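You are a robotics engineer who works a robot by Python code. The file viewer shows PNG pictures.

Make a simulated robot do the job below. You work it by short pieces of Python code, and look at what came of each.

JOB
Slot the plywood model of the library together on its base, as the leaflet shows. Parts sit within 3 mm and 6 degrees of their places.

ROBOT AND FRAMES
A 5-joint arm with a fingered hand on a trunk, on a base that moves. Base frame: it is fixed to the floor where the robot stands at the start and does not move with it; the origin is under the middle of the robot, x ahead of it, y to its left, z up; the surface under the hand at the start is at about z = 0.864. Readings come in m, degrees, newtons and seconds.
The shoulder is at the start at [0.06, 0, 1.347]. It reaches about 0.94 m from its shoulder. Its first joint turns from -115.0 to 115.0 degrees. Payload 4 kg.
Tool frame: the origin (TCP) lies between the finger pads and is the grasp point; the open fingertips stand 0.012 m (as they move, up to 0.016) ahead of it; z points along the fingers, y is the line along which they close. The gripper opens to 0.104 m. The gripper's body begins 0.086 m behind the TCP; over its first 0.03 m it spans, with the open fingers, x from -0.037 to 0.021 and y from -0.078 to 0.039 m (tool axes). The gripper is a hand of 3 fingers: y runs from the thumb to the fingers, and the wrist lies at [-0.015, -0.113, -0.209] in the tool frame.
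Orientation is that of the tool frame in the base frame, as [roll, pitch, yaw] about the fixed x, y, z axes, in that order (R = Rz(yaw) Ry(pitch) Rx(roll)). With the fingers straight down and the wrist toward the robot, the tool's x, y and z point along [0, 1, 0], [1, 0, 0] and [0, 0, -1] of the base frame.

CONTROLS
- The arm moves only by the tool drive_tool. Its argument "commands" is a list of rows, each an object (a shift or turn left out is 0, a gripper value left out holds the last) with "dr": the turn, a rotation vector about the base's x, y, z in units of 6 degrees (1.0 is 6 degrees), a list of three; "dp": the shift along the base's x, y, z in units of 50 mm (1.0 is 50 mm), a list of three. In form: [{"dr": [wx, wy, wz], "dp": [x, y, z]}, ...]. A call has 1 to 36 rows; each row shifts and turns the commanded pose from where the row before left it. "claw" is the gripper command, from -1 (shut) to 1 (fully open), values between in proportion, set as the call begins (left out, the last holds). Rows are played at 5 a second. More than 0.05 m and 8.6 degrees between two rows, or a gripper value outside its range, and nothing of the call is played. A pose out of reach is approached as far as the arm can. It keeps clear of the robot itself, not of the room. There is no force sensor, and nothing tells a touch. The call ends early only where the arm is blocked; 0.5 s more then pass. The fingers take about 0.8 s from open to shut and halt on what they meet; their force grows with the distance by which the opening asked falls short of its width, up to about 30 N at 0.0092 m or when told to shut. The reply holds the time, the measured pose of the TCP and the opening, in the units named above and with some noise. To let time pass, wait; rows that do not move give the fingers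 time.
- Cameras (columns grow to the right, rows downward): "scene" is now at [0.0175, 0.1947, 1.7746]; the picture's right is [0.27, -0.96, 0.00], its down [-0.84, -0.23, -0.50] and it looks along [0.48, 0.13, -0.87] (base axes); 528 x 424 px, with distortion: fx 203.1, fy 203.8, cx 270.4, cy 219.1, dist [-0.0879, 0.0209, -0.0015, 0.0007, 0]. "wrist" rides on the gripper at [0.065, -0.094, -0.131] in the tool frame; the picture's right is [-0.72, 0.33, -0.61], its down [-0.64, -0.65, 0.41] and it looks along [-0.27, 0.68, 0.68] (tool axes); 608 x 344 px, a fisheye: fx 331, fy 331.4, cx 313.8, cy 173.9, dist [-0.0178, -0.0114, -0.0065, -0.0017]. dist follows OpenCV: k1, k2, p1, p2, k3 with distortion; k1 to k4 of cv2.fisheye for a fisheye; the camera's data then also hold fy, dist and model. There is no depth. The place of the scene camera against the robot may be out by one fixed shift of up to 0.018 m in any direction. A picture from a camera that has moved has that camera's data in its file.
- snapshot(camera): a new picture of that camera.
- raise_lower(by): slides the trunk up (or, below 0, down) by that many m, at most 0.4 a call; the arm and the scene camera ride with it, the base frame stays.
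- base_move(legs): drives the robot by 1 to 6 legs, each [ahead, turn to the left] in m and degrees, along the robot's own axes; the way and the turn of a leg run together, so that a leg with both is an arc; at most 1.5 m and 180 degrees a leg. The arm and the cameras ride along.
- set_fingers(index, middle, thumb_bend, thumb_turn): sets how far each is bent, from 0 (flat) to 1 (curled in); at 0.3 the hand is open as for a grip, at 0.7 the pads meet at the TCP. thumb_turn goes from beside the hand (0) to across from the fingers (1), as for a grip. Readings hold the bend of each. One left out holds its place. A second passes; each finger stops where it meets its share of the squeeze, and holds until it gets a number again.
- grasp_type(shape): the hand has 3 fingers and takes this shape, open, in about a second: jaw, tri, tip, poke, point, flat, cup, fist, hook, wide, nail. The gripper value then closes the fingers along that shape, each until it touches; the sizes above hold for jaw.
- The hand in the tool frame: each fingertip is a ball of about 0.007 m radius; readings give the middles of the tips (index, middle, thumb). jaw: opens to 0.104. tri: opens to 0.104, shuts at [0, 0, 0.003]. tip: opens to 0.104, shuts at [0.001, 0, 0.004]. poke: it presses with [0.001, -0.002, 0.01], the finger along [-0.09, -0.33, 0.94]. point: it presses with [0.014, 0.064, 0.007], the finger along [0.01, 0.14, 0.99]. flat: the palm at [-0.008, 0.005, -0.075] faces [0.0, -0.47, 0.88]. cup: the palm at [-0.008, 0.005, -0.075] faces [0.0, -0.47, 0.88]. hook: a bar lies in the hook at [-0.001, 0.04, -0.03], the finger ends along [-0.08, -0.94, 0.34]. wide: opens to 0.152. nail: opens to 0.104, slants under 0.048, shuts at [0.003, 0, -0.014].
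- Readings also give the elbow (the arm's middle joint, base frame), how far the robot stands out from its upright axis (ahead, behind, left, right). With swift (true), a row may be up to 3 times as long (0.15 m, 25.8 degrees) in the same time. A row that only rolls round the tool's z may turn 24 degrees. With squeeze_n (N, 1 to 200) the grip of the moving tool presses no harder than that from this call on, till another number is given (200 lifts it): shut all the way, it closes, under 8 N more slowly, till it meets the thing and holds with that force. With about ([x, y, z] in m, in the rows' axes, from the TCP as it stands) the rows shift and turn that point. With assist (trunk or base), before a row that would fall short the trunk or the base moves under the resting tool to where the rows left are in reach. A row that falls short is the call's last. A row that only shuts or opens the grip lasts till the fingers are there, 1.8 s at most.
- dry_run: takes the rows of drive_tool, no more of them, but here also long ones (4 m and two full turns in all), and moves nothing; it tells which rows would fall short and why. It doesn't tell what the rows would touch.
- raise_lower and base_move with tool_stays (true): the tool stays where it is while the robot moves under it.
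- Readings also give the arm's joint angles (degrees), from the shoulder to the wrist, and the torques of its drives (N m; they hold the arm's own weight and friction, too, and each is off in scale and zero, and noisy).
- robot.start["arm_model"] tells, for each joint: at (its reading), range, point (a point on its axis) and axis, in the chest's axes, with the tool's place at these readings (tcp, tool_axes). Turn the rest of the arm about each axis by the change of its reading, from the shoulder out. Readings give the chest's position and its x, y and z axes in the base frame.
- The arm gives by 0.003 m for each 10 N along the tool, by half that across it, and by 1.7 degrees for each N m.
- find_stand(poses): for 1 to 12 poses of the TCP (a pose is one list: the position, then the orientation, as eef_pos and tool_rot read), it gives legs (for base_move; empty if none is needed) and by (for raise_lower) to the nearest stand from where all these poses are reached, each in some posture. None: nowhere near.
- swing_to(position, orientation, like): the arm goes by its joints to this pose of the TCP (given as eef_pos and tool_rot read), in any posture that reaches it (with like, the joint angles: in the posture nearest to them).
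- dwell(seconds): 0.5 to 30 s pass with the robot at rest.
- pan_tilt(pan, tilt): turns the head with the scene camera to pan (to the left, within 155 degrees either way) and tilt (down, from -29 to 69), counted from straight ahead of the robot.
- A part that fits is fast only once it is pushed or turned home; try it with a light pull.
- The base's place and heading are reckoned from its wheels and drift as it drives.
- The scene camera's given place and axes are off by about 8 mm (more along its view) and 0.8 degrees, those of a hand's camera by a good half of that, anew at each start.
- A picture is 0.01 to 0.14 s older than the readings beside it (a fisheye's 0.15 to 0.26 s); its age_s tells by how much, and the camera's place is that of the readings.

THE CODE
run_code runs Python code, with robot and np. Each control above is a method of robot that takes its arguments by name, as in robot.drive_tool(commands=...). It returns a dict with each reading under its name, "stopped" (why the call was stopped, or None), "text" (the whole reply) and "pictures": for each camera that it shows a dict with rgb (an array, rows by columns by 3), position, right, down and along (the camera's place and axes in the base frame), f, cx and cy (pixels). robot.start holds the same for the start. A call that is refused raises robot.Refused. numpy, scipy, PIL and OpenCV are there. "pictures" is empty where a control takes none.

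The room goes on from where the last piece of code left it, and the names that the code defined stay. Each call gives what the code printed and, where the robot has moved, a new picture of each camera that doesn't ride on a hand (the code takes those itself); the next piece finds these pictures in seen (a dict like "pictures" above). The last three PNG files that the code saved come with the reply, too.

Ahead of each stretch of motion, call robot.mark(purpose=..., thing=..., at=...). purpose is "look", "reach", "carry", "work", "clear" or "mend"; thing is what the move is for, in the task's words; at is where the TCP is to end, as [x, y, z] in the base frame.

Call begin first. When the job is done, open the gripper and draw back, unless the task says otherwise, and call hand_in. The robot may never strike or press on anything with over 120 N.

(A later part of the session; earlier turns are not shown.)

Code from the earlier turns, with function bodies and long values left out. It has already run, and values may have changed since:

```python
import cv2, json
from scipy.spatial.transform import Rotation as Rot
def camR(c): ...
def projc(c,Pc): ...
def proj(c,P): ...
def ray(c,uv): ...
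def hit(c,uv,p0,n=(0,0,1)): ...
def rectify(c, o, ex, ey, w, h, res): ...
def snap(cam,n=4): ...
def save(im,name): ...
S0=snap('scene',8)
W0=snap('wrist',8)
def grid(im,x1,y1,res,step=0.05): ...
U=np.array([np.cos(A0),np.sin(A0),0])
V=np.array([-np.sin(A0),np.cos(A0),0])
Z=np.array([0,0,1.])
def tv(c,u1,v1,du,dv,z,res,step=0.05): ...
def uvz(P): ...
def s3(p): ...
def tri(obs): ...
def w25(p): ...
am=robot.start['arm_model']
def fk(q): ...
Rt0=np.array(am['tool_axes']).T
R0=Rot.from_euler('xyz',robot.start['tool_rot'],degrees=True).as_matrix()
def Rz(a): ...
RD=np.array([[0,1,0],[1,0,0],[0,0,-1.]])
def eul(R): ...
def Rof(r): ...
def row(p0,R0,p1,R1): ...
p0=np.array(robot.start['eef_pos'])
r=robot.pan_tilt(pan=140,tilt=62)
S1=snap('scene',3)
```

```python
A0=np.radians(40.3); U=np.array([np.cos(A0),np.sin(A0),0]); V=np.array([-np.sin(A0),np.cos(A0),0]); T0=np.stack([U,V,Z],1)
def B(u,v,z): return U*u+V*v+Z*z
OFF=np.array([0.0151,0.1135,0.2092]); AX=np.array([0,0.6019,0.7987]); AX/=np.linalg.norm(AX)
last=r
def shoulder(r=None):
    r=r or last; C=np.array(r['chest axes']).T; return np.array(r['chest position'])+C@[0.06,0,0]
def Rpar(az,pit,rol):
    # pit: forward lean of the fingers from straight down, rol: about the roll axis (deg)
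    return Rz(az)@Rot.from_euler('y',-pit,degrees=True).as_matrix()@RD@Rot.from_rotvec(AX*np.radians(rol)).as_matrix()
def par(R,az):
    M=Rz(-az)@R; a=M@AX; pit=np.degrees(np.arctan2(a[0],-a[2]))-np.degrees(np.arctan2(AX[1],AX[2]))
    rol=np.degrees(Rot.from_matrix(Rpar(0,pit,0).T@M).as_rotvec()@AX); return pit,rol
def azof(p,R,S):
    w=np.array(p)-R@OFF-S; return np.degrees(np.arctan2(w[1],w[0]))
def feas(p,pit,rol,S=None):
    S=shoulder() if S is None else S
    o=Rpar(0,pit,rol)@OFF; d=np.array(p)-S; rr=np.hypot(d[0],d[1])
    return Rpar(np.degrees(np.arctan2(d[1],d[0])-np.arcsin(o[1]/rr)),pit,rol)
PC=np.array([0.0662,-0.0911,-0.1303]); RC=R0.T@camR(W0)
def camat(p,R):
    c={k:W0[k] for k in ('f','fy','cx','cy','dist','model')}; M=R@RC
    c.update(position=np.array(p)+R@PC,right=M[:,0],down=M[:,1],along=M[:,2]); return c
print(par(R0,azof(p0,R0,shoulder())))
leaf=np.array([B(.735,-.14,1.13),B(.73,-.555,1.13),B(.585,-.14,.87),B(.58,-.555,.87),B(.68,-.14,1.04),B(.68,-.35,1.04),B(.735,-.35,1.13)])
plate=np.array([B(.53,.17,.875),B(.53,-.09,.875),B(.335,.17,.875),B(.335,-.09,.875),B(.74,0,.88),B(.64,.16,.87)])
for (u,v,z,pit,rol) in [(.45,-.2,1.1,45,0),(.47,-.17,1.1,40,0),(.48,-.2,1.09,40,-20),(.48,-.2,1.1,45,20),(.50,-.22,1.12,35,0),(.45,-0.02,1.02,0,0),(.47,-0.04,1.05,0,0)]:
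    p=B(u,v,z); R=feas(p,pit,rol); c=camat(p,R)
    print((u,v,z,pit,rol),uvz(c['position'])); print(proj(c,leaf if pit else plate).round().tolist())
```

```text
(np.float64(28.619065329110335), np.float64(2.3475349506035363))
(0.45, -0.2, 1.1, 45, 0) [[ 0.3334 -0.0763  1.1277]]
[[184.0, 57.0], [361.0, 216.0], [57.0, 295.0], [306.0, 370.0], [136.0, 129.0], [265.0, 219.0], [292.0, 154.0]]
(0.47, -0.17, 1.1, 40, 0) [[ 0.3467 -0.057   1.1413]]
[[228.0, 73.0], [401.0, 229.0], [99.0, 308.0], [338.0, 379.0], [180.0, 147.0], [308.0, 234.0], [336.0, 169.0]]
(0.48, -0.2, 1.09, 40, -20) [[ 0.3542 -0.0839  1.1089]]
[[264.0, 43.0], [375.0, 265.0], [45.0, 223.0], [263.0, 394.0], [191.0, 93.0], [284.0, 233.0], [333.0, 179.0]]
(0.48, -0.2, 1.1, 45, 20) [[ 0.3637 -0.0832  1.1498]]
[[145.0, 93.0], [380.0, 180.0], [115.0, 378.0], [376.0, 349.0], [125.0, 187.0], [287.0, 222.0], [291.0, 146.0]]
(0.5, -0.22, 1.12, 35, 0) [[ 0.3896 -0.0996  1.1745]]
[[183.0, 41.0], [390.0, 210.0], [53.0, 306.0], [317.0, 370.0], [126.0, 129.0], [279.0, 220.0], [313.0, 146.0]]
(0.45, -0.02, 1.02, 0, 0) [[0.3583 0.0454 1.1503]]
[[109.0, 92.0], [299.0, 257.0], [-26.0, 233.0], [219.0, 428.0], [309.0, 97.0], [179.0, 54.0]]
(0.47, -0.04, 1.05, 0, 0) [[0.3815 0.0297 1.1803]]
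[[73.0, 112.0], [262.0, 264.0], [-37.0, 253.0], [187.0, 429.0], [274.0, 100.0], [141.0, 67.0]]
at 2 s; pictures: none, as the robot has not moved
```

```python
LOG=[]; PICS={'S0':S0,'S1':S1,'W0':W0}
cmd=[p0.copy(),R0.copy()]
def cur(r=None):
    r=r or last; return np.array(r['eef_pos']),Rof(r)
def upd(r):
    global last
    last=r; LOG.append({k:v for k,v in r.items() if k!='pictures'}); return r
def show(r=None):
    r=r or last; p,R=cur(r); az=azof(p,R,shoulder(r))
    print('t',r['time'],'stop',r['stopped'],'uvz',uvz(p)[0],'phi %.2f'%(az-np.degrees(A0)),'pit,rol',np.round(par(R,az),2),'open',r['opening'],'J',[r['joint angles'][i] for i in (0,1,3,5,6)],'S',uvz(shoulder(r))[0],'hd %.2f'%(r['robot x, y, heading'][2]-np.degrees(A0)))
    print('   err vs cmd mm',(uvz(p-cmd[0])[0]*1000).round(2),'deg',(T0.T@np.degrees(Rot.from_matrix(R@cmd[1].T).as_rotvec())).round(2),'tq',[r['joint torques'][i] for i in (0,1,3,5,6)])
def path_rows(wps,step=0.035,dstep=6.0,start=None):
    # wps: list of (p,pit,rol[,step]); straight in position, feasible orientation
    pp,RR=start or cmd; pp=np.array(pp); S=shoulder(); pit0,rol0=par(RR,azof(pp,RR,S)); rows=[]
    for w in wps:
        p1,pit1,rol1=np.array(w[0],float),w[1],w[2]; st=w[3] if len(w)>3 else step
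        R1=feas(p1,pit1,rol1,S); ang=np.degrees(Rot.from_matrix(R1@RR.T).magnitude())
        n=max(1,int(np.ceil(np.linalg.norm(p1-pp)/st-1e-6)),int(np.ceil(ang/dstep))); pa=pp.copy()
        for k in range(1,n+1):
            f=k/n; p=pa+(p1-pa)*f; R=feas(p,pit0+(pit1-pit0)*f,rol0+(rol1-rol0)*f,S)
            rows.append(row(pp,RR,p,R)); pp,RR=p,R
        pit0,rol0=pit1,rol1
    return rows,pp,RR
def go(wps,step=0.035,dstep=6.0,quiet=False,**kw):
    rows,pp,RR=path_rows(wps,step,dstep)
    r=upd(robot.drive_tool(commands=rows,**kw)); cmd[0],cmd[1]=pp,RR
    if not quiet or r['stopped']: show()
    if r['stopped']: print(r['text'])
    return r
def wpic(name,n=4):
    c=snap('wrist',n); c.pop('all'); c['r']=LOG[-1] if LOG else None; PICS[name]=c; return c
def big(c,name='a.png',f=2.5,box=None):
    im=c['rgb'] if box is None else c['rgb'][box[1]:box[3],box[0]:box[2]]
    save(cv2.resize(im,None,fx=f,fy=f,interpolation=cv2.INTER_CUBIC),name)
p=B(.55,-.215,1.10); print(proj(camat(p,feas(p,42,0)),leaf).round().tolist())
robot.mark(purpose='look',thing='leaflet',at=list(p))
r=go([(p,42,0)]); print(r['text'])
W1=wpic('W1',8); big(W1)
```

```text
[[197.0, 57.0], [407.0, 244.0], [47.0, 359.0], [338.0, 415.0], [132.0, 155.0], [301.0, 260.0], [333.0, 178.0]]
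t 4.2 stop None uvz [ 0.5488 -0.2161  1.1039] phi -21.05 pit,rol [42.    0.11] open 0.1036 J [-19.2, 49.6, 132.2, -80.9, 0.1] S [ 0.0463 -0.0388  1.3467] hd -40.50
   err vs cmd mm [-1.25 -1.12  3.9 ] deg [ 0.09 -0.04 -0.18] tq [-0.8, -14.94, -1.61, -1.1, 0.04]
time: 4.2
eef_pos: [0.5583, 0.1901, 1.1039]
tool_rot: [138.0, -0.1, 109.2]
opening: 0.1036
shape: jaw
bend: [0.3, 0.3, 0.3, 0.97]
fingertips: [[0.0065, 0.0578, 0.0021], [-0.0108, 0.0591, 0.0041], [0.0003, -0.0587, 0.002]]
joint angles: [-19.2, 49.6, 0.0, 132.2, 0.0, -80.9, 0.1]
joint torques: [-0.8, -14.94, -1.2, -1.61, -0.04, -1.1, 0.04]
elbow: [0.3273, 0.0906, 1.538]
joints allow a turn about the tool's z of: [0.0, 0.0]
trunk travel left (down, up): [-0.86, 0.13]
robot x, y, heading: [0.0013, 0.0006, -0.2]
stands out: [0.617, 0.286, 0.326, 0.326]
chest position: [0.0004, 0.0003, 1.3467]
chest axes: [[1.0, 0.0, 0.0001], [0.0, 1.0, 0.0002], [-0.0001, -0.0002, 1.0]]
head pan, tilt: [139.9, 62.0]
at 4 s; pictures: scene, a.png
```

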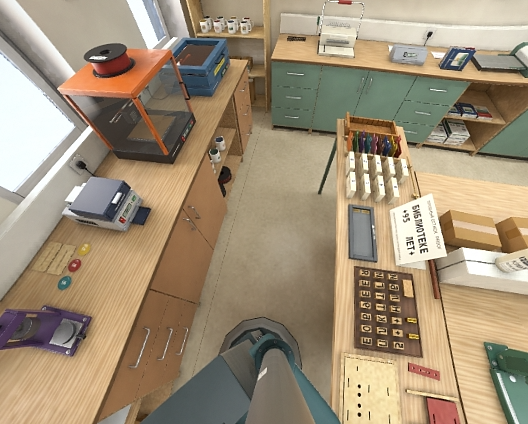

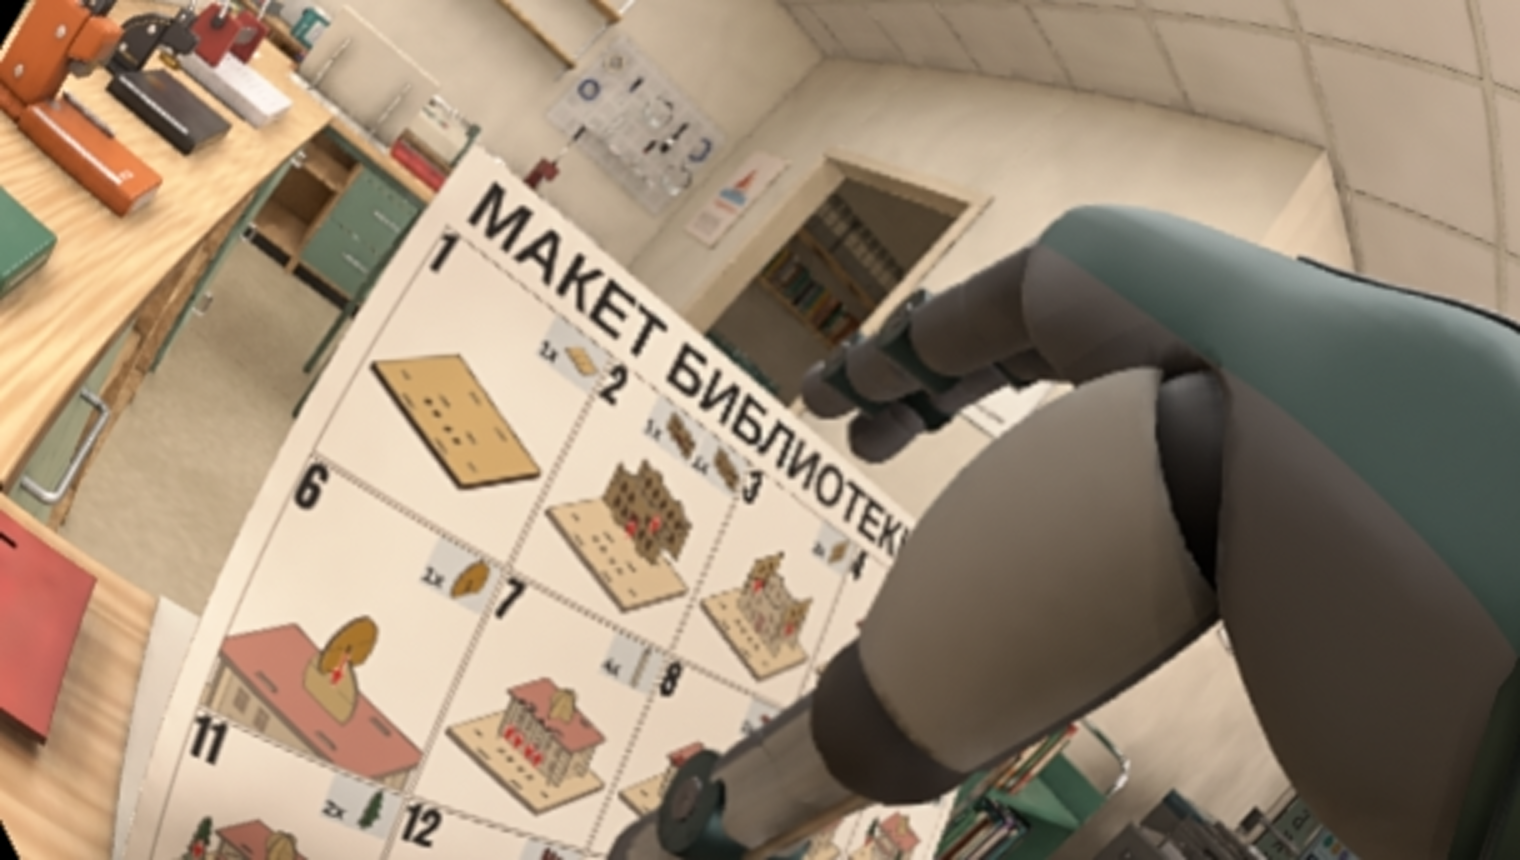

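```python
pts={}
for n,a,b in [('11',[157,152],[207,740]),('7',[392,33],[509,598]),('12',[318,218],[421,826]),('8',[526,107],[671,679]),('4',[695,44],[857,568]),('dome',[268,72],[348,645])]:
    X,e=tri([(W0,w25(a)),(W1,w25(b))]); print(n,uvz(X),np.round(e,2)); pts[n]=X
P=np.array(list(pts.values())); m=P.mean(0); n_=np.linalg.svd(P-m)[2][2]; n_*=np.sign(n_[2]); print(uvz(n_),uvz(m))
ex=np.cross(Z,n_); ex/=np.linalg.norm(ex); ey=np.cross(ex,n_); print(uvz(ex),uvz(ey))
tl=hit(W1,w25([476,148]),m,n_)[0]; print(uvz(tl)); LEAF=(tl,ex,ey,n_)
save(rectify(W1,tl-0.005*ex-0.005*ey,ex,ey,0.30,0.25,0.0002),'a.png')
save(rectify(W0,tl-0.005*ex-0.005*ey,ex,ey,0.44,0.33,0.0003),'b.png')
```

```text
11 [[ 0.605  -0.1504  0.948 ]] [0.96 1.27]
7 [[ 0.6487 -0.2247  1.0221]] [1.6  2.03]
12 [[ 0.6055 -0.2295  0.9489]] [1.02 1.26]
8 [[ 0.6469 -0.3009  1.0239]] [1.16 1.4 ]
4 [[ 0.6885 -0.3767  1.0954]] [0.87 1.02]
dome [[ 0.6333 -0.1821  0.9866]] [1.39 1.81]
[[-0.8494  0.0392  0.5263]] [[ 0.638  -0.2441  1.0041]]
[[-0.0461 -0.9989  0.    ]] [[-0.5258  0.0243 -0.8503]]
[[ 0.7188 -0.1362  1.1265]]
at 4 s; pictures: a.png, b.png
```

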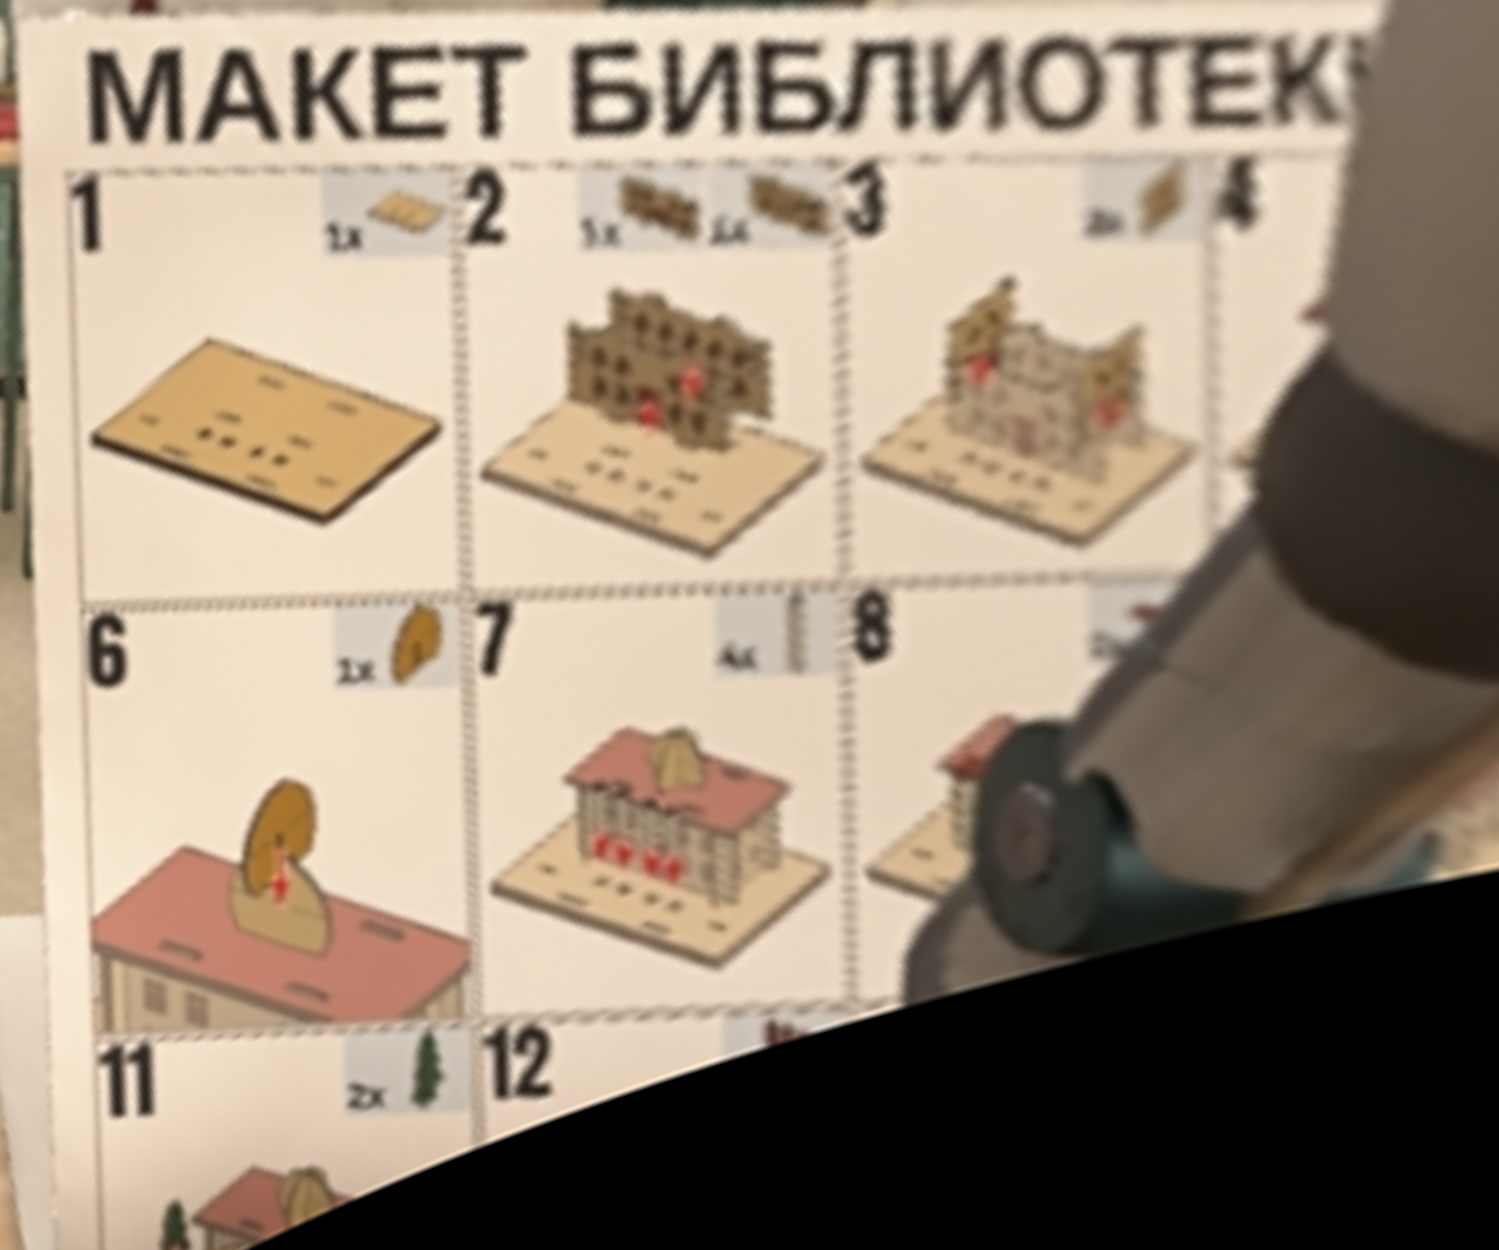

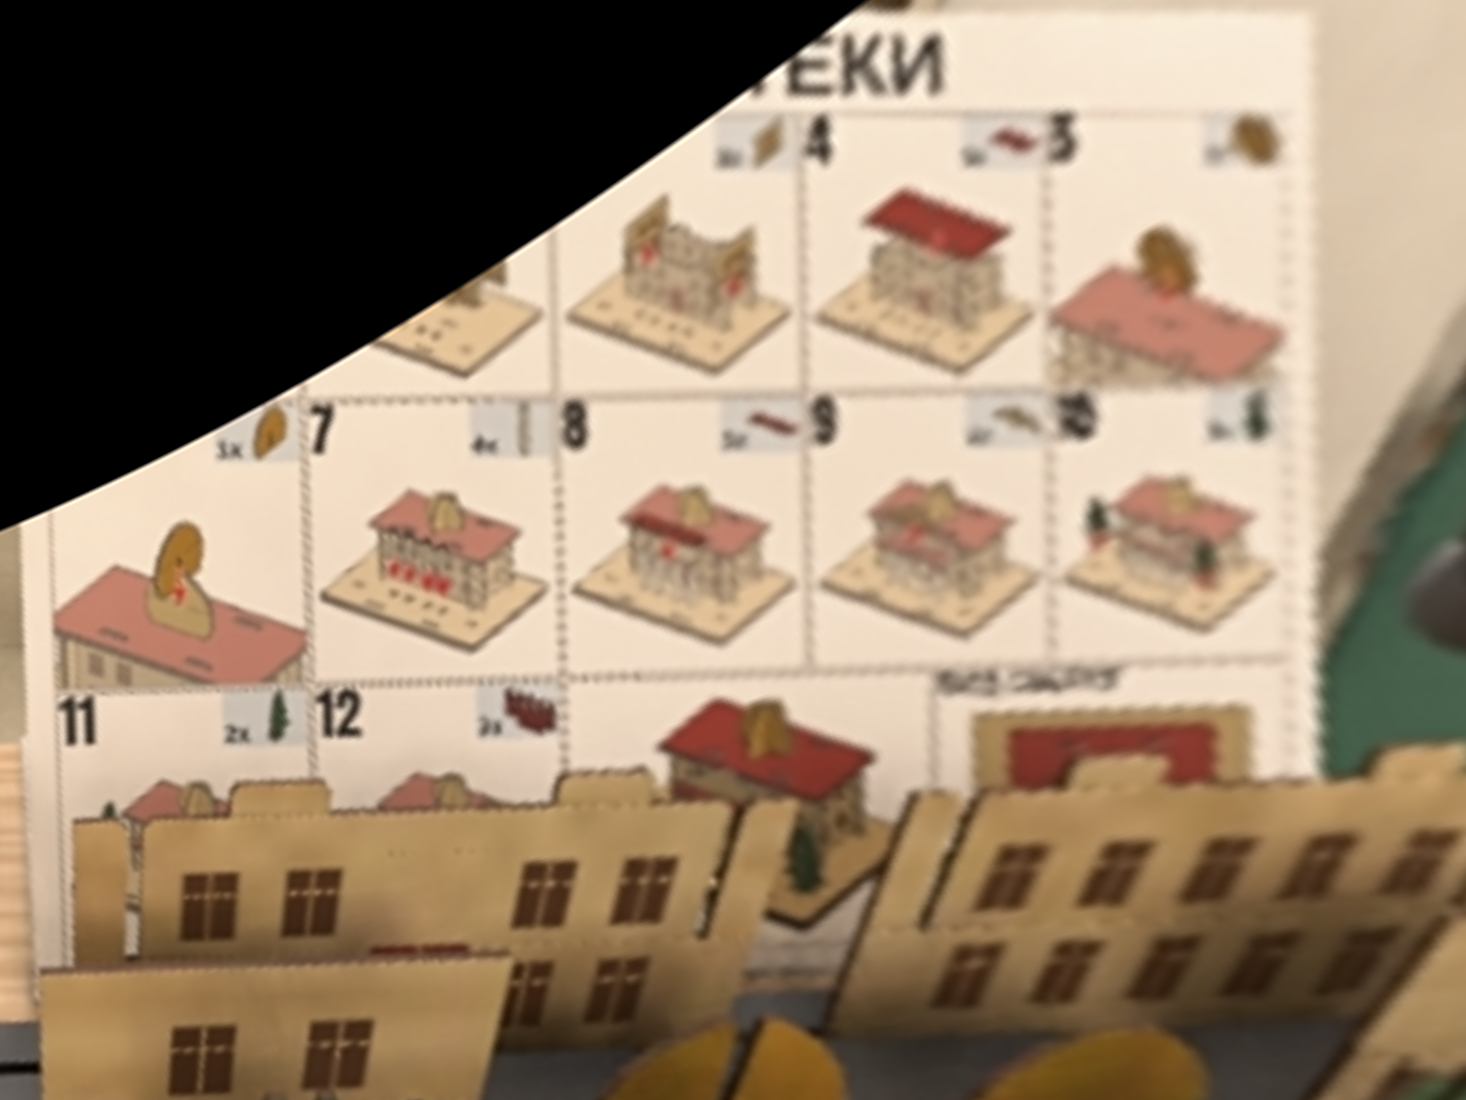

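```python
A39=np.radians(39); 
def B39(u,v,z): return np.array([u*np.cos(A39)-v*np.sin(A39),u*np.sin(A39)+v*np.cos(A39),z])
sl=np.array([B39(.503,.087,.875),B39(.505,.005,.875),B39(.433,.085,.875),B39(.435,.003,.875),B39(.357,.088,.875),B39(.359,-.007,.875),B39(.387,.142,.875),B39(.392,-.055,.875)])
print(uvz(sl))
for (u,v,z,pit,rol) in [(.42,-0.02,1.0,0,0),(.40,0.0,1.0,0,0),(.40,0.0,1.0,-10,0),(.38,0.0,1.0,-10,0),(.40,0.02,1.0,-12,0),(.38,0.0,.98,-12,0),(.38,-0.06,1.0,-10,0),(.38,-0.1,1.02,-5,0)]:
    p=B(u,v,z); R=feas(p,pit,rol); c=camat(p,R)
    print((u,v,z,pit,rol),uvz(c['position'])); print(proj(c,sl).round().tolist())
    rows,_,_=path_rows([(p,pit,rol)]); print(robot.dry_run(commands=rows)['text'][:150].split('\n')[0])
```

```text
[[ 0.5048  0.0756  0.875 ]
 [ 0.505  -0.0065  0.875 ]
 [ 0.4348  0.0752  0.875 ]
 [ 0.435  -0.0069  0.875 ]
 [ 0.3589  0.0799  0.875 ]
 [ 0.3587 -0.0151  0.875 ]
 [ 0.3901  0.1332  0.875 ]
 [ 0.3907 -0.0639  0.875 ]]
(0.42, -0.02, 1.0, 0, 0) [[0.3282 0.0453 1.1303]]
[[184.0, 141.0], [249.0, 198.0], [137.0, 193.0], [213.0, 256.0], [76.0, 259.0], [176.0, 338.0], [53.0, 182.0], [244.0, 336.0]]
every row is in reach
(0.4, 0.0, 1.0, 0, 0) [[0.3047 0.06   1.1303]]
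[[218.0, 144.0], [278.0, 201.0], [173.0, 190.0], [243.0, 253.0], [111.0, 250.0], [206.0, 330.0], [91.0, 176.0], [269.0, 331.0]]
every row is in reach
(0.4, 0.0, 1.0, -10, 0) [[0.3286 0.0616 1.1441]]
[[237.0, 121.0], [297.0, 179.0], [189.0, 170.0], [258.0, 233.0], [127.0, 230.0], [216.0, 307.0], [108.0, 157.0], [278.0, 310.0]]
every row is in reach
(0.38, 0.0, 1.0, -10, 0) [[0.3084 0.0613 1.1441]]
[[250.0, 110.0], [307.0, 167.0], [204.0, 155.0], [270.0, 217.0], [143.0, 212.0], [229.0, 289.0], [124.0, 141.0], [289.0, 293.0]]
every row is in reach
(0.4, 0.02, 1.0, -12, 0) [[0.3303 0.0781 1.1464]]
[[262.0, 133.0], [318.0, 194.0], [213.0, 181.0], [277.0, 246.0], [148.0, 239.0], [233.0, 317.0], [131.0, 165.0], [293.0, 321.0]]
every row is in reach
(0.38, 0.0, 0.98, -12, 0) [[0.3134 0.0616 1.1264]]
[[262.0, 96.0], [322.0, 156.0], [214.0, 143.0], [283.0, 209.0], [147.0, 204.0], [239.0, 286.0], [129.0, 128.0], [303.0, 289.0]]
every row is in reach
(0.38, -0.06, 1.0, -10, 0) [[0.3205 0.0131 1.1441]]
[[178.0, 68.0], [243.0, 116.0], [134.0, 119.0], [208.0, 172.0], [78.0, 186.0], [172.0, 253.0], [56.0, 120.0], [239.0, 250.0]]
every row is in reach
(0.38, -0.1, 1.02, -5, 0) [[ 0.3174 -0.0177  1.1577]]
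[[113.0, 75.0], [178.0, 114.0], [74.0, 128.0], [146.0, 171.0], [29.0, 196.0], [119.0, 252.0], [7.0, 137.0], [183.0, 243.0]]
would fall short: row 8 (row 8: joint 3 at its end (1 is at the shoulder); short by 0.011 m and 2.0 degrees; the last pose is in reach with the trunk
at 4 s; pictures: scene
```

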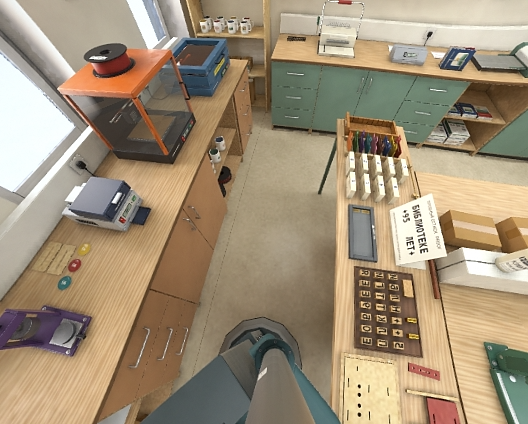

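```python
pa=B(.53,-0.03,1.03); pb=B(.39,-0.02,0.99)
robot.mark(purpose='look',thing='slots of the base',at=list(pb))
r=go([(pa,12,0)]); W2=wpic('W2',8); big(W2,'a.png')
r=go([(pb,-8,0)]); W3=wpic('W3',8); big(W3,'b.png')
```

```text
t 6.7 stop None uvz [ 0.5315 -0.0297  1.0304] phi -0.76 pit,rol [11.9  0.1] open 0.1037 J [-39.6, 44.7, 130.6, -44.1, 0.1] S [ 0.0466 -0.0386  1.3467] hd -40.50
   err vs cmd mm [1.51 0.27 0.4 ] deg [ 0.1   0.1  -0.06] tq [-0.45, -14.89, -1.98, -0.88, 0.08]
t 8.9 stop None uvz [ 0.3901 -0.0239  0.9904] phi 0.07 pit,rol [-8.2  -0.34] open 0.1037 J [-40.4, 42.7, 142.7, -34.4, -0.3] S [ 0.0466 -0.0386  1.3467] hd -40.50
   err vs cmd mm [ 0.13 -3.9   0.4 ] deg [-0.3   0.2  -0.28] tq [-0.15, -12.83, -0.48, -0.66, 0.03]
at 9 s; pictures: scene, a.png, b.png
```

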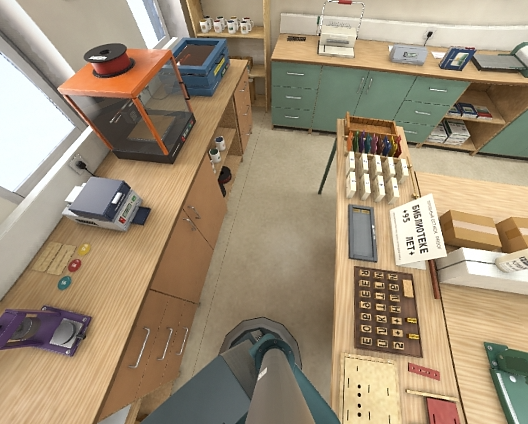

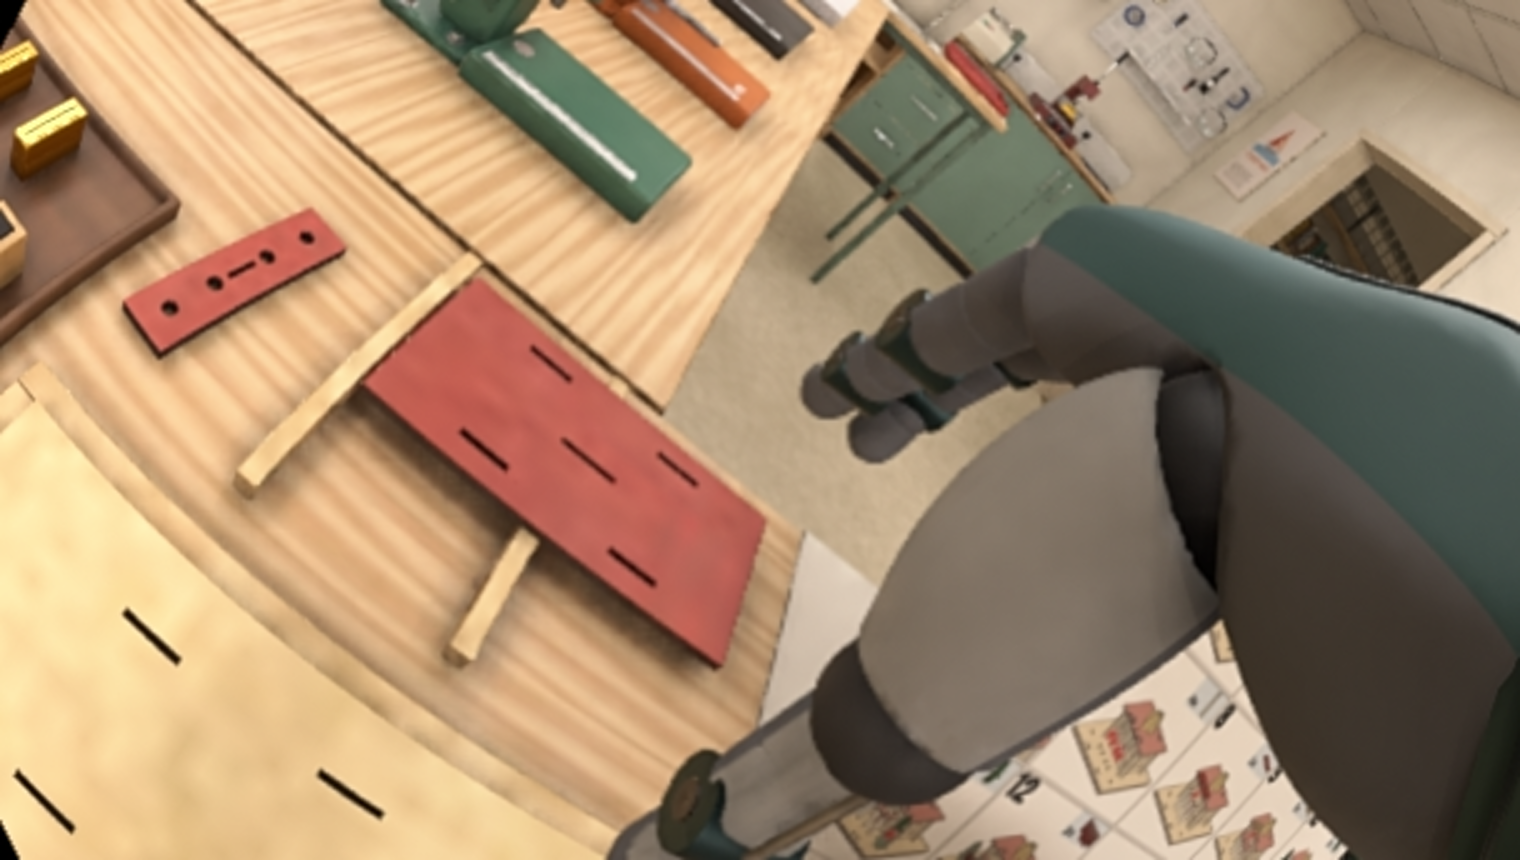

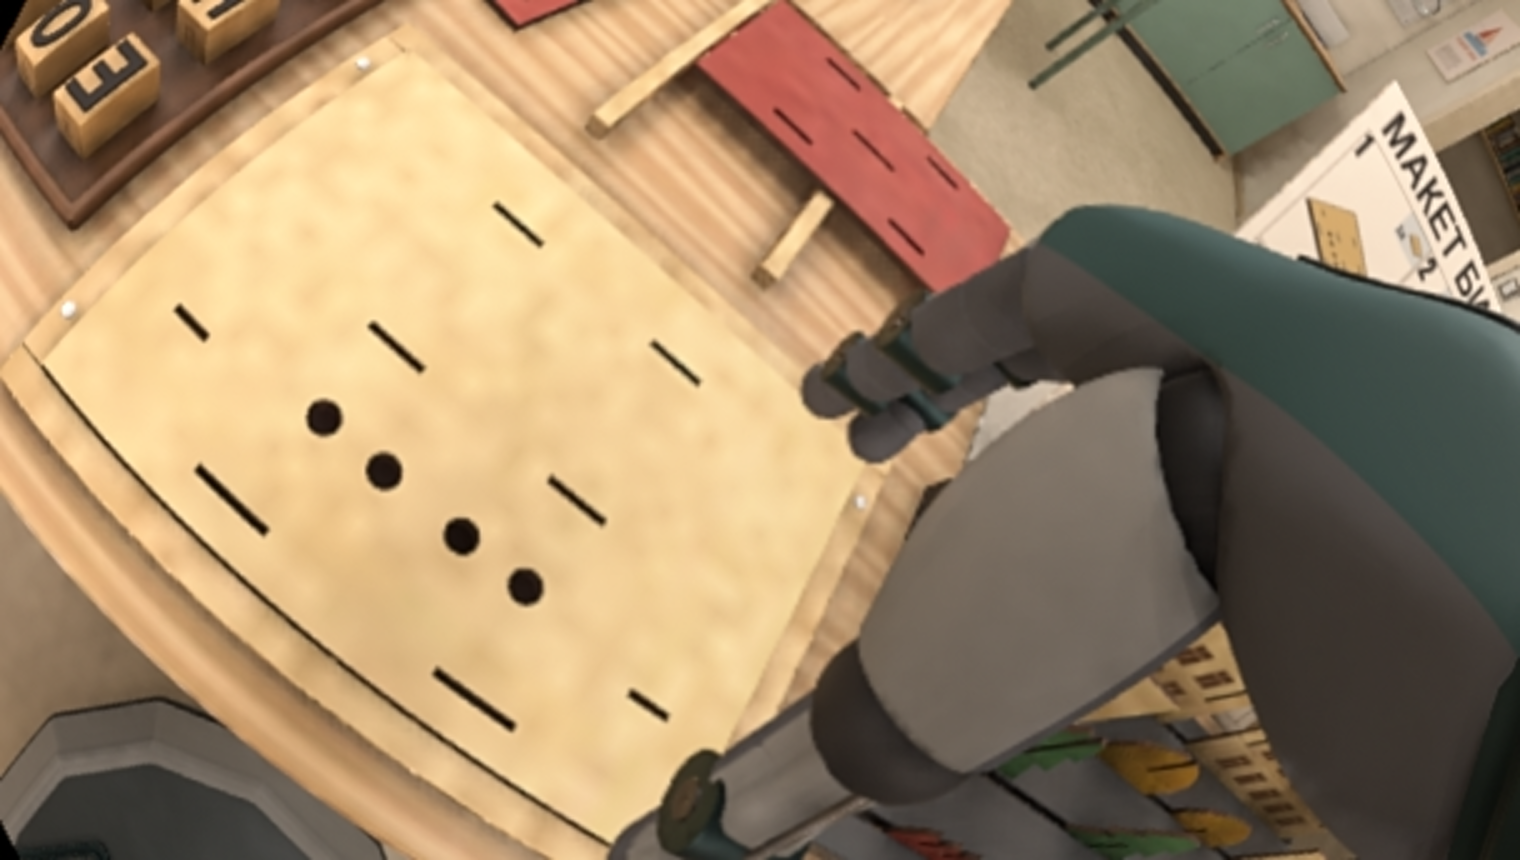

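```python
def fkw(r):
    p,R=fk(r['joint angles']); C=np.array(r['chest axes']).T; return np.array(r['chest position'])+C@p, C@R
for r_ in [robot.start]+LOG:
    p,R=fkw(r_); pm,Rm=cur(r_); print((uvz(pm-p)[0]*1000).round(2),(T0.T@np.degrees(Rot.from_matrix(Rm@R.T).as_rotvec())).round(2))
for c in (W1,W2,W3):
    pm,Rm=cur(c['r']); print(Rm.T@(c['position']-pm), np.degrees(Rot.from_matrix(RC.T@Rm.T@camR(c)).as_rotvec()).round(2))
    p,R=fkw(c['r']); print('   vs fk',R.T@(c['position']-p), np.degrees(Rot.from_matrix(RC.T@R.T@camR(c)).as_rotvec()).round(2))
def blob(c,p,rad=16,thr=0.5):
    g=c['rgb'][...,0].astype(float); x,y=int(round(p[0])),int(round(p[1]))
    x0,y0=max(x-rad,0),max(y-rad,0); w=g[y0:y+rad+1,x0:x+rad+1]
    bg=np.percentile(w,70); mn=w[max(y-y0-3,0):y-y0+4,max(x-x0-3,0):x-x0+4].min(); d=(bg-w)/(bg-mn)
    n,lab=cv2.connectedComponents((d>thr).astype(np.uint8)); ys,xs=np.nonzero(lab); k=np.argmin((xs+x0-p[0])**2+(ys+y0-p[1])**2); m=(lab==lab[ys[k],xs[k]])
    m=cv2.dilate(m.astype(np.uint8),np.ones((3,3)))>0; wt=np.clip(d-0.1,0,None)*m; J,I=np.mgrid[:w.shape[0],:w.shape[1]]
    return np.array([(wt*I).sum()/wt.sum()+x0,(wt*J).sum()/wt.sum()+y0])
for n,a,b in [('bl',[152,636],[518,224]),('br',[351,794],[676,362]),('fl',[45,801],[397,347]),('roof bl',[551,363],[843,74]),('roof fl',[484,449],[793,126]),('roof c',[588,460],[873,151]),('roof br',[677,469],[942,172]),('roof fr',[632,567],[906,237])]:
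    X,e=tri([(W2,blob(W2,w25(a))),(W3,blob(W3,w25(b)))]); print(n,uvz(X),np.round(e,2))
save(tv(W3,0.56,0.2,0.26,0.33,0.872,0.00025),'a.png')
```

```text
[-1.27  1.26 -0.84] [-0.07  0.03  0.13]
[-0.52  0.64  0.28] [0.03 0.11 0.02]
[-0.57 -0.23  0.66] [ 0.03 -0.1  -0.04]
[-0.95 -0.69 -0.85] [-0.15  0.2  -0.06]
[ 0.0651 -0.0951 -0.1303] [ 0.01 -0.04 -0.01]
   vs fk [ 0.0655 -0.0952 -0.1312] [-0.05 -0.12 -0.05]
[ 0.0652 -0.0952 -0.1292] [-0.07 -0.2  -0.13]
   vs fk [ 0.0649 -0.0959 -0.1298] [-0.02 -0.13 -0.06]
[ 0.0654 -0.0938 -0.1314] [ 0.19 -0.02  0.1 ]
   vs fk [ 0.0652 -0.0941 -0.1306] [-0.05 -0.03  0.01]
bl [[0.4897 0.0832 0.8918]] [1.23 1.  ]
br [[0.4903 0.0076 0.8927]] [0.38 0.31]
fl [[0.4236 0.0825 0.8908]] [1.29 1.09]
roof bl [[0.6916 0.0338 0.9027]] [0.39 0.33]
roof fl [[0.629  0.0339 0.901 ]] [0.74 0.61]
roof c [[ 0.66   -0.0031  0.9024]] [0.6 0.5]
roof br [[ 0.6918 -0.0402  0.903 ]] [0.04 0.04]
roof fr [[ 0.6289 -0.0411  0.9016]] [0.03 0.02]
at 9 s; pictures: a.png
```

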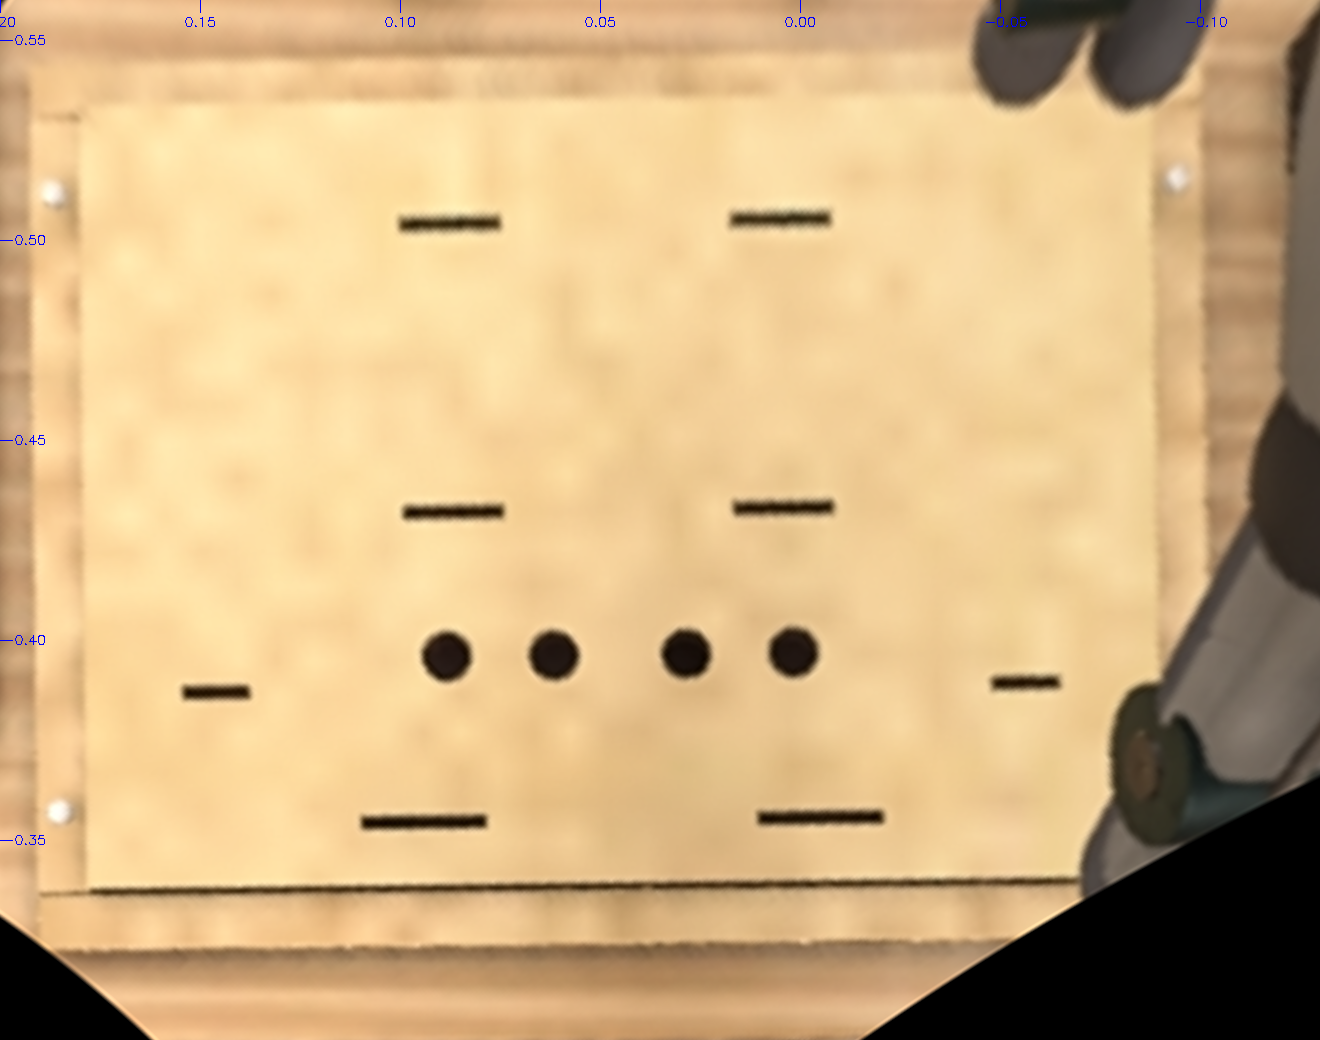

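```python
PC=np.array([0.0652,-0.0945,-0.1307])
RC=Rot.from_matrix([fkw(c['r'])[1].T@camR(c) for c in (W1,W2,W3)]+[fkw(robot.start)[1].T@camR(W0)]).mean().as_matrix()
def toolof(c): R=camR(c)@RC.T; return c['position']-R@PC,R
print(uvz(toolof(W0)[0]),uvz(p0))
for c,pc,pit in ((W1,B(.55,-.215,1.10),42),(W2,pa,12),(W3,pb,-8)):
    p,R=toolof(c); print((uvz(p-pc)[0]*1000).round(2),(T0.T@np.degrees(Rot.from_matrix(R@feas(pc,pit,0).T).as_rotvec())).round(2), (uvz(p-cur(c['r'])[0])[0]*1000).round(2))
for n,a,b in [('dome A slot end',[447,551],[1150,768]),('dome B slot end',[606,592],[1215,826]),('fence R tip',[282,745],[950,845])]:
    X,e=tri([(W0,w25(a)),(W3,w25(b))]); print(n,uvz(X),np.round(e,2))
save(tv(W0,0.60,-0.08,0.26,0.55,0.892,0.0004),'a.png')
save(tv(S0,0.80,0.25,0.55,0.85,0.892,0.0006),'b.png')
```

```text
[[ 0.3669 -0.2712  1.0225]] [[ 0.3639 -0.2698  1.021 ]]
[-1.49 -1.18  3.31] [ 0.1  -0.1  -0.19] [-0.24 -0.06 -0.59]
[ 0.89  0.33 -1.49] [0.09 0.24 0.03] [-0.62  0.06 -1.89]
[ 1.44 -3.43  1.15] [-0.18 -0.02 -0.31] [1.31 0.47 0.75]
dome A slot end [[ 0.4839 -0.2941  0.9052]] [3.72 2.75]
dome B slot end [[ 0.4809 -0.3771  0.9042]] [6.18 4.73]
fence R tip [[ 0.4189 -0.2293  0.8559]] [4.73 3.49]
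at 9 s; pictures: a.png, b.png
```

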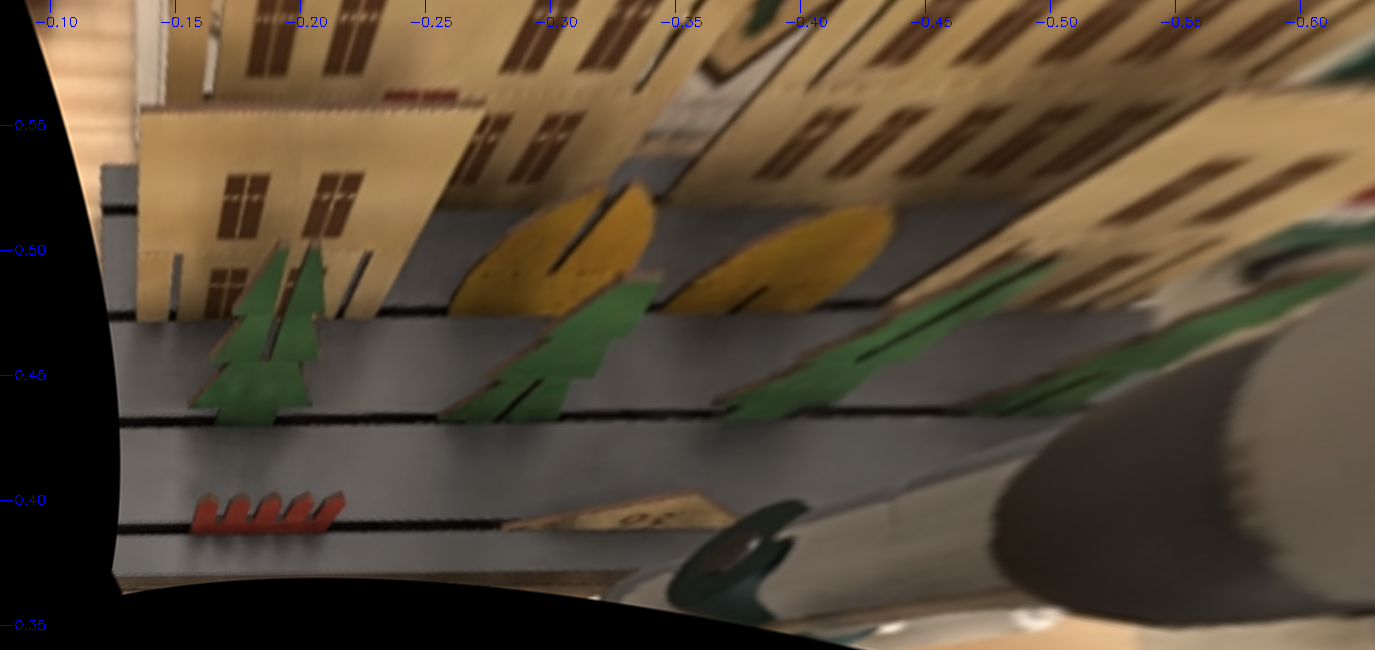

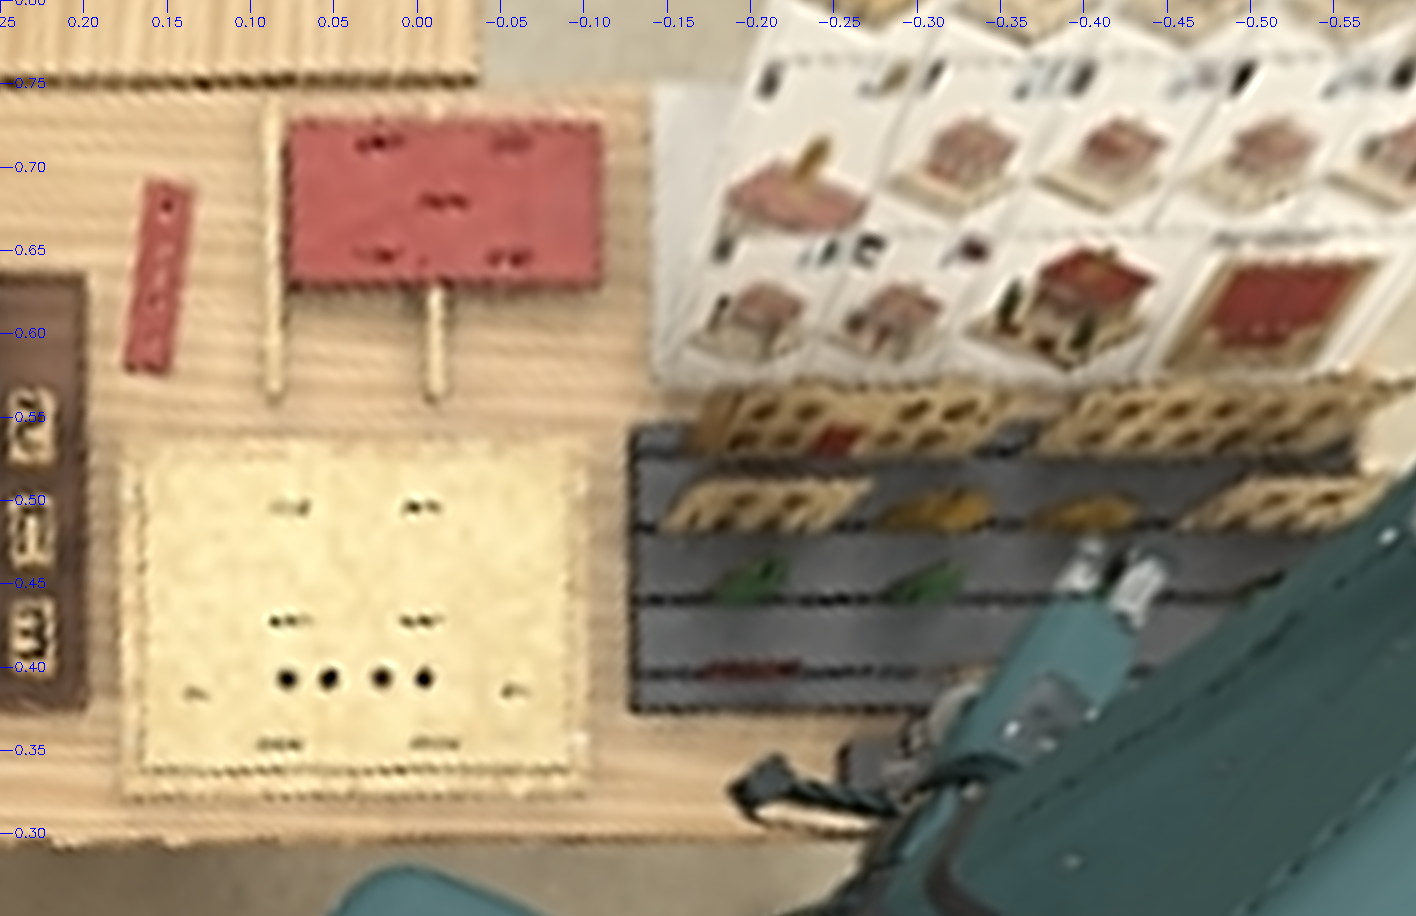

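```python
robot.mark(purpose='reach',thing='front wall',at=list(B(.52,-.235,.94)))
r=upd(robot.base_move(legs=[[-0.04,0],[0,-49.1]],tool_stays=True)); print(r['text']); show()
if not r['stopped']:
    r=upd(robot.raise_lower(by=-0.28,tool_stays=True)); show()
    r=upd(robot.pan_tilt(pan=62,tilt=64))
W4=wpic('W4',8); big(W4,'a.png',2)
```

```text
time: 9.9
eef_pos: [0.3136, 0.2351, 0.9908]
tool_rot: [-171.8, 0.6, 130.6]
opening: 0.1037
shape: jaw
bend: [0.3, 0.3, 0.3, 0.97]
fingertips: [[0.0065, 0.0578, 0.0021], [-0.0108, 0.0591, 0.0041], [0.0003, -0.0587, 0.002]]
joint angles: [-39.4, 42.6, 0.0, 141.5, 0.0, -33.0, -1.3]
joint torques: [-0.68, -13.44, -1.25, -0.53, -0.08, -0.63, 0.05]
elbow: [0.2499, 0.1632, 1.5709]
trunk travel left (down, up): [-0.86, 0.13]
robot x, y, heading: [-0.0099, 0.0005, 0.1]
stands out: [0.397, 0.286, 0.326, 0.326]
chest position: [-0.0103, 0.0016, 1.347]
chest axes: [[1.0, -0.0003, -0.0006], [0.0003, 1.0, -0.0002], [0.0006, 0.0002, 1.0]]
head pan, tilt: [139.9, 62.0]
cut short: leg 1
t 9.9 stop None uvz [ 0.3912 -0.0235  0.9908] phi -1.23 pit,rol [-8.19 -1.63] open 0.1037 J [-39.4, 42.6, 141.5, -33.0, -1.3] S [ 0.0389 -0.0309  1.347 ] hd -40.20
   err vs cmd mm [ 1.23 -3.53  0.8 ] deg [-0.6   0.2  -0.28] tq [-0.68, -13.44, -0.53, -0.63, 0.05]
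t 14.1 stop None uvz [ 0.3909 -0.023   0.9932] phi -0.54 pit,rol [-8.19 -0.98] open 0.1037 J [-39.5, 13.2, 146.8, -8.9, -1.3] S [ 0.039  -0.0331  1.2149] hd -40.20
   err vs cmd mm [ 0.9  -2.99  3.2 ] deg [-0.7   0.2  -0.38] tq [-0.36, -9.26, -3.48, -0.7, 0.06]
at 16 s; pictures: scene, a.png
```

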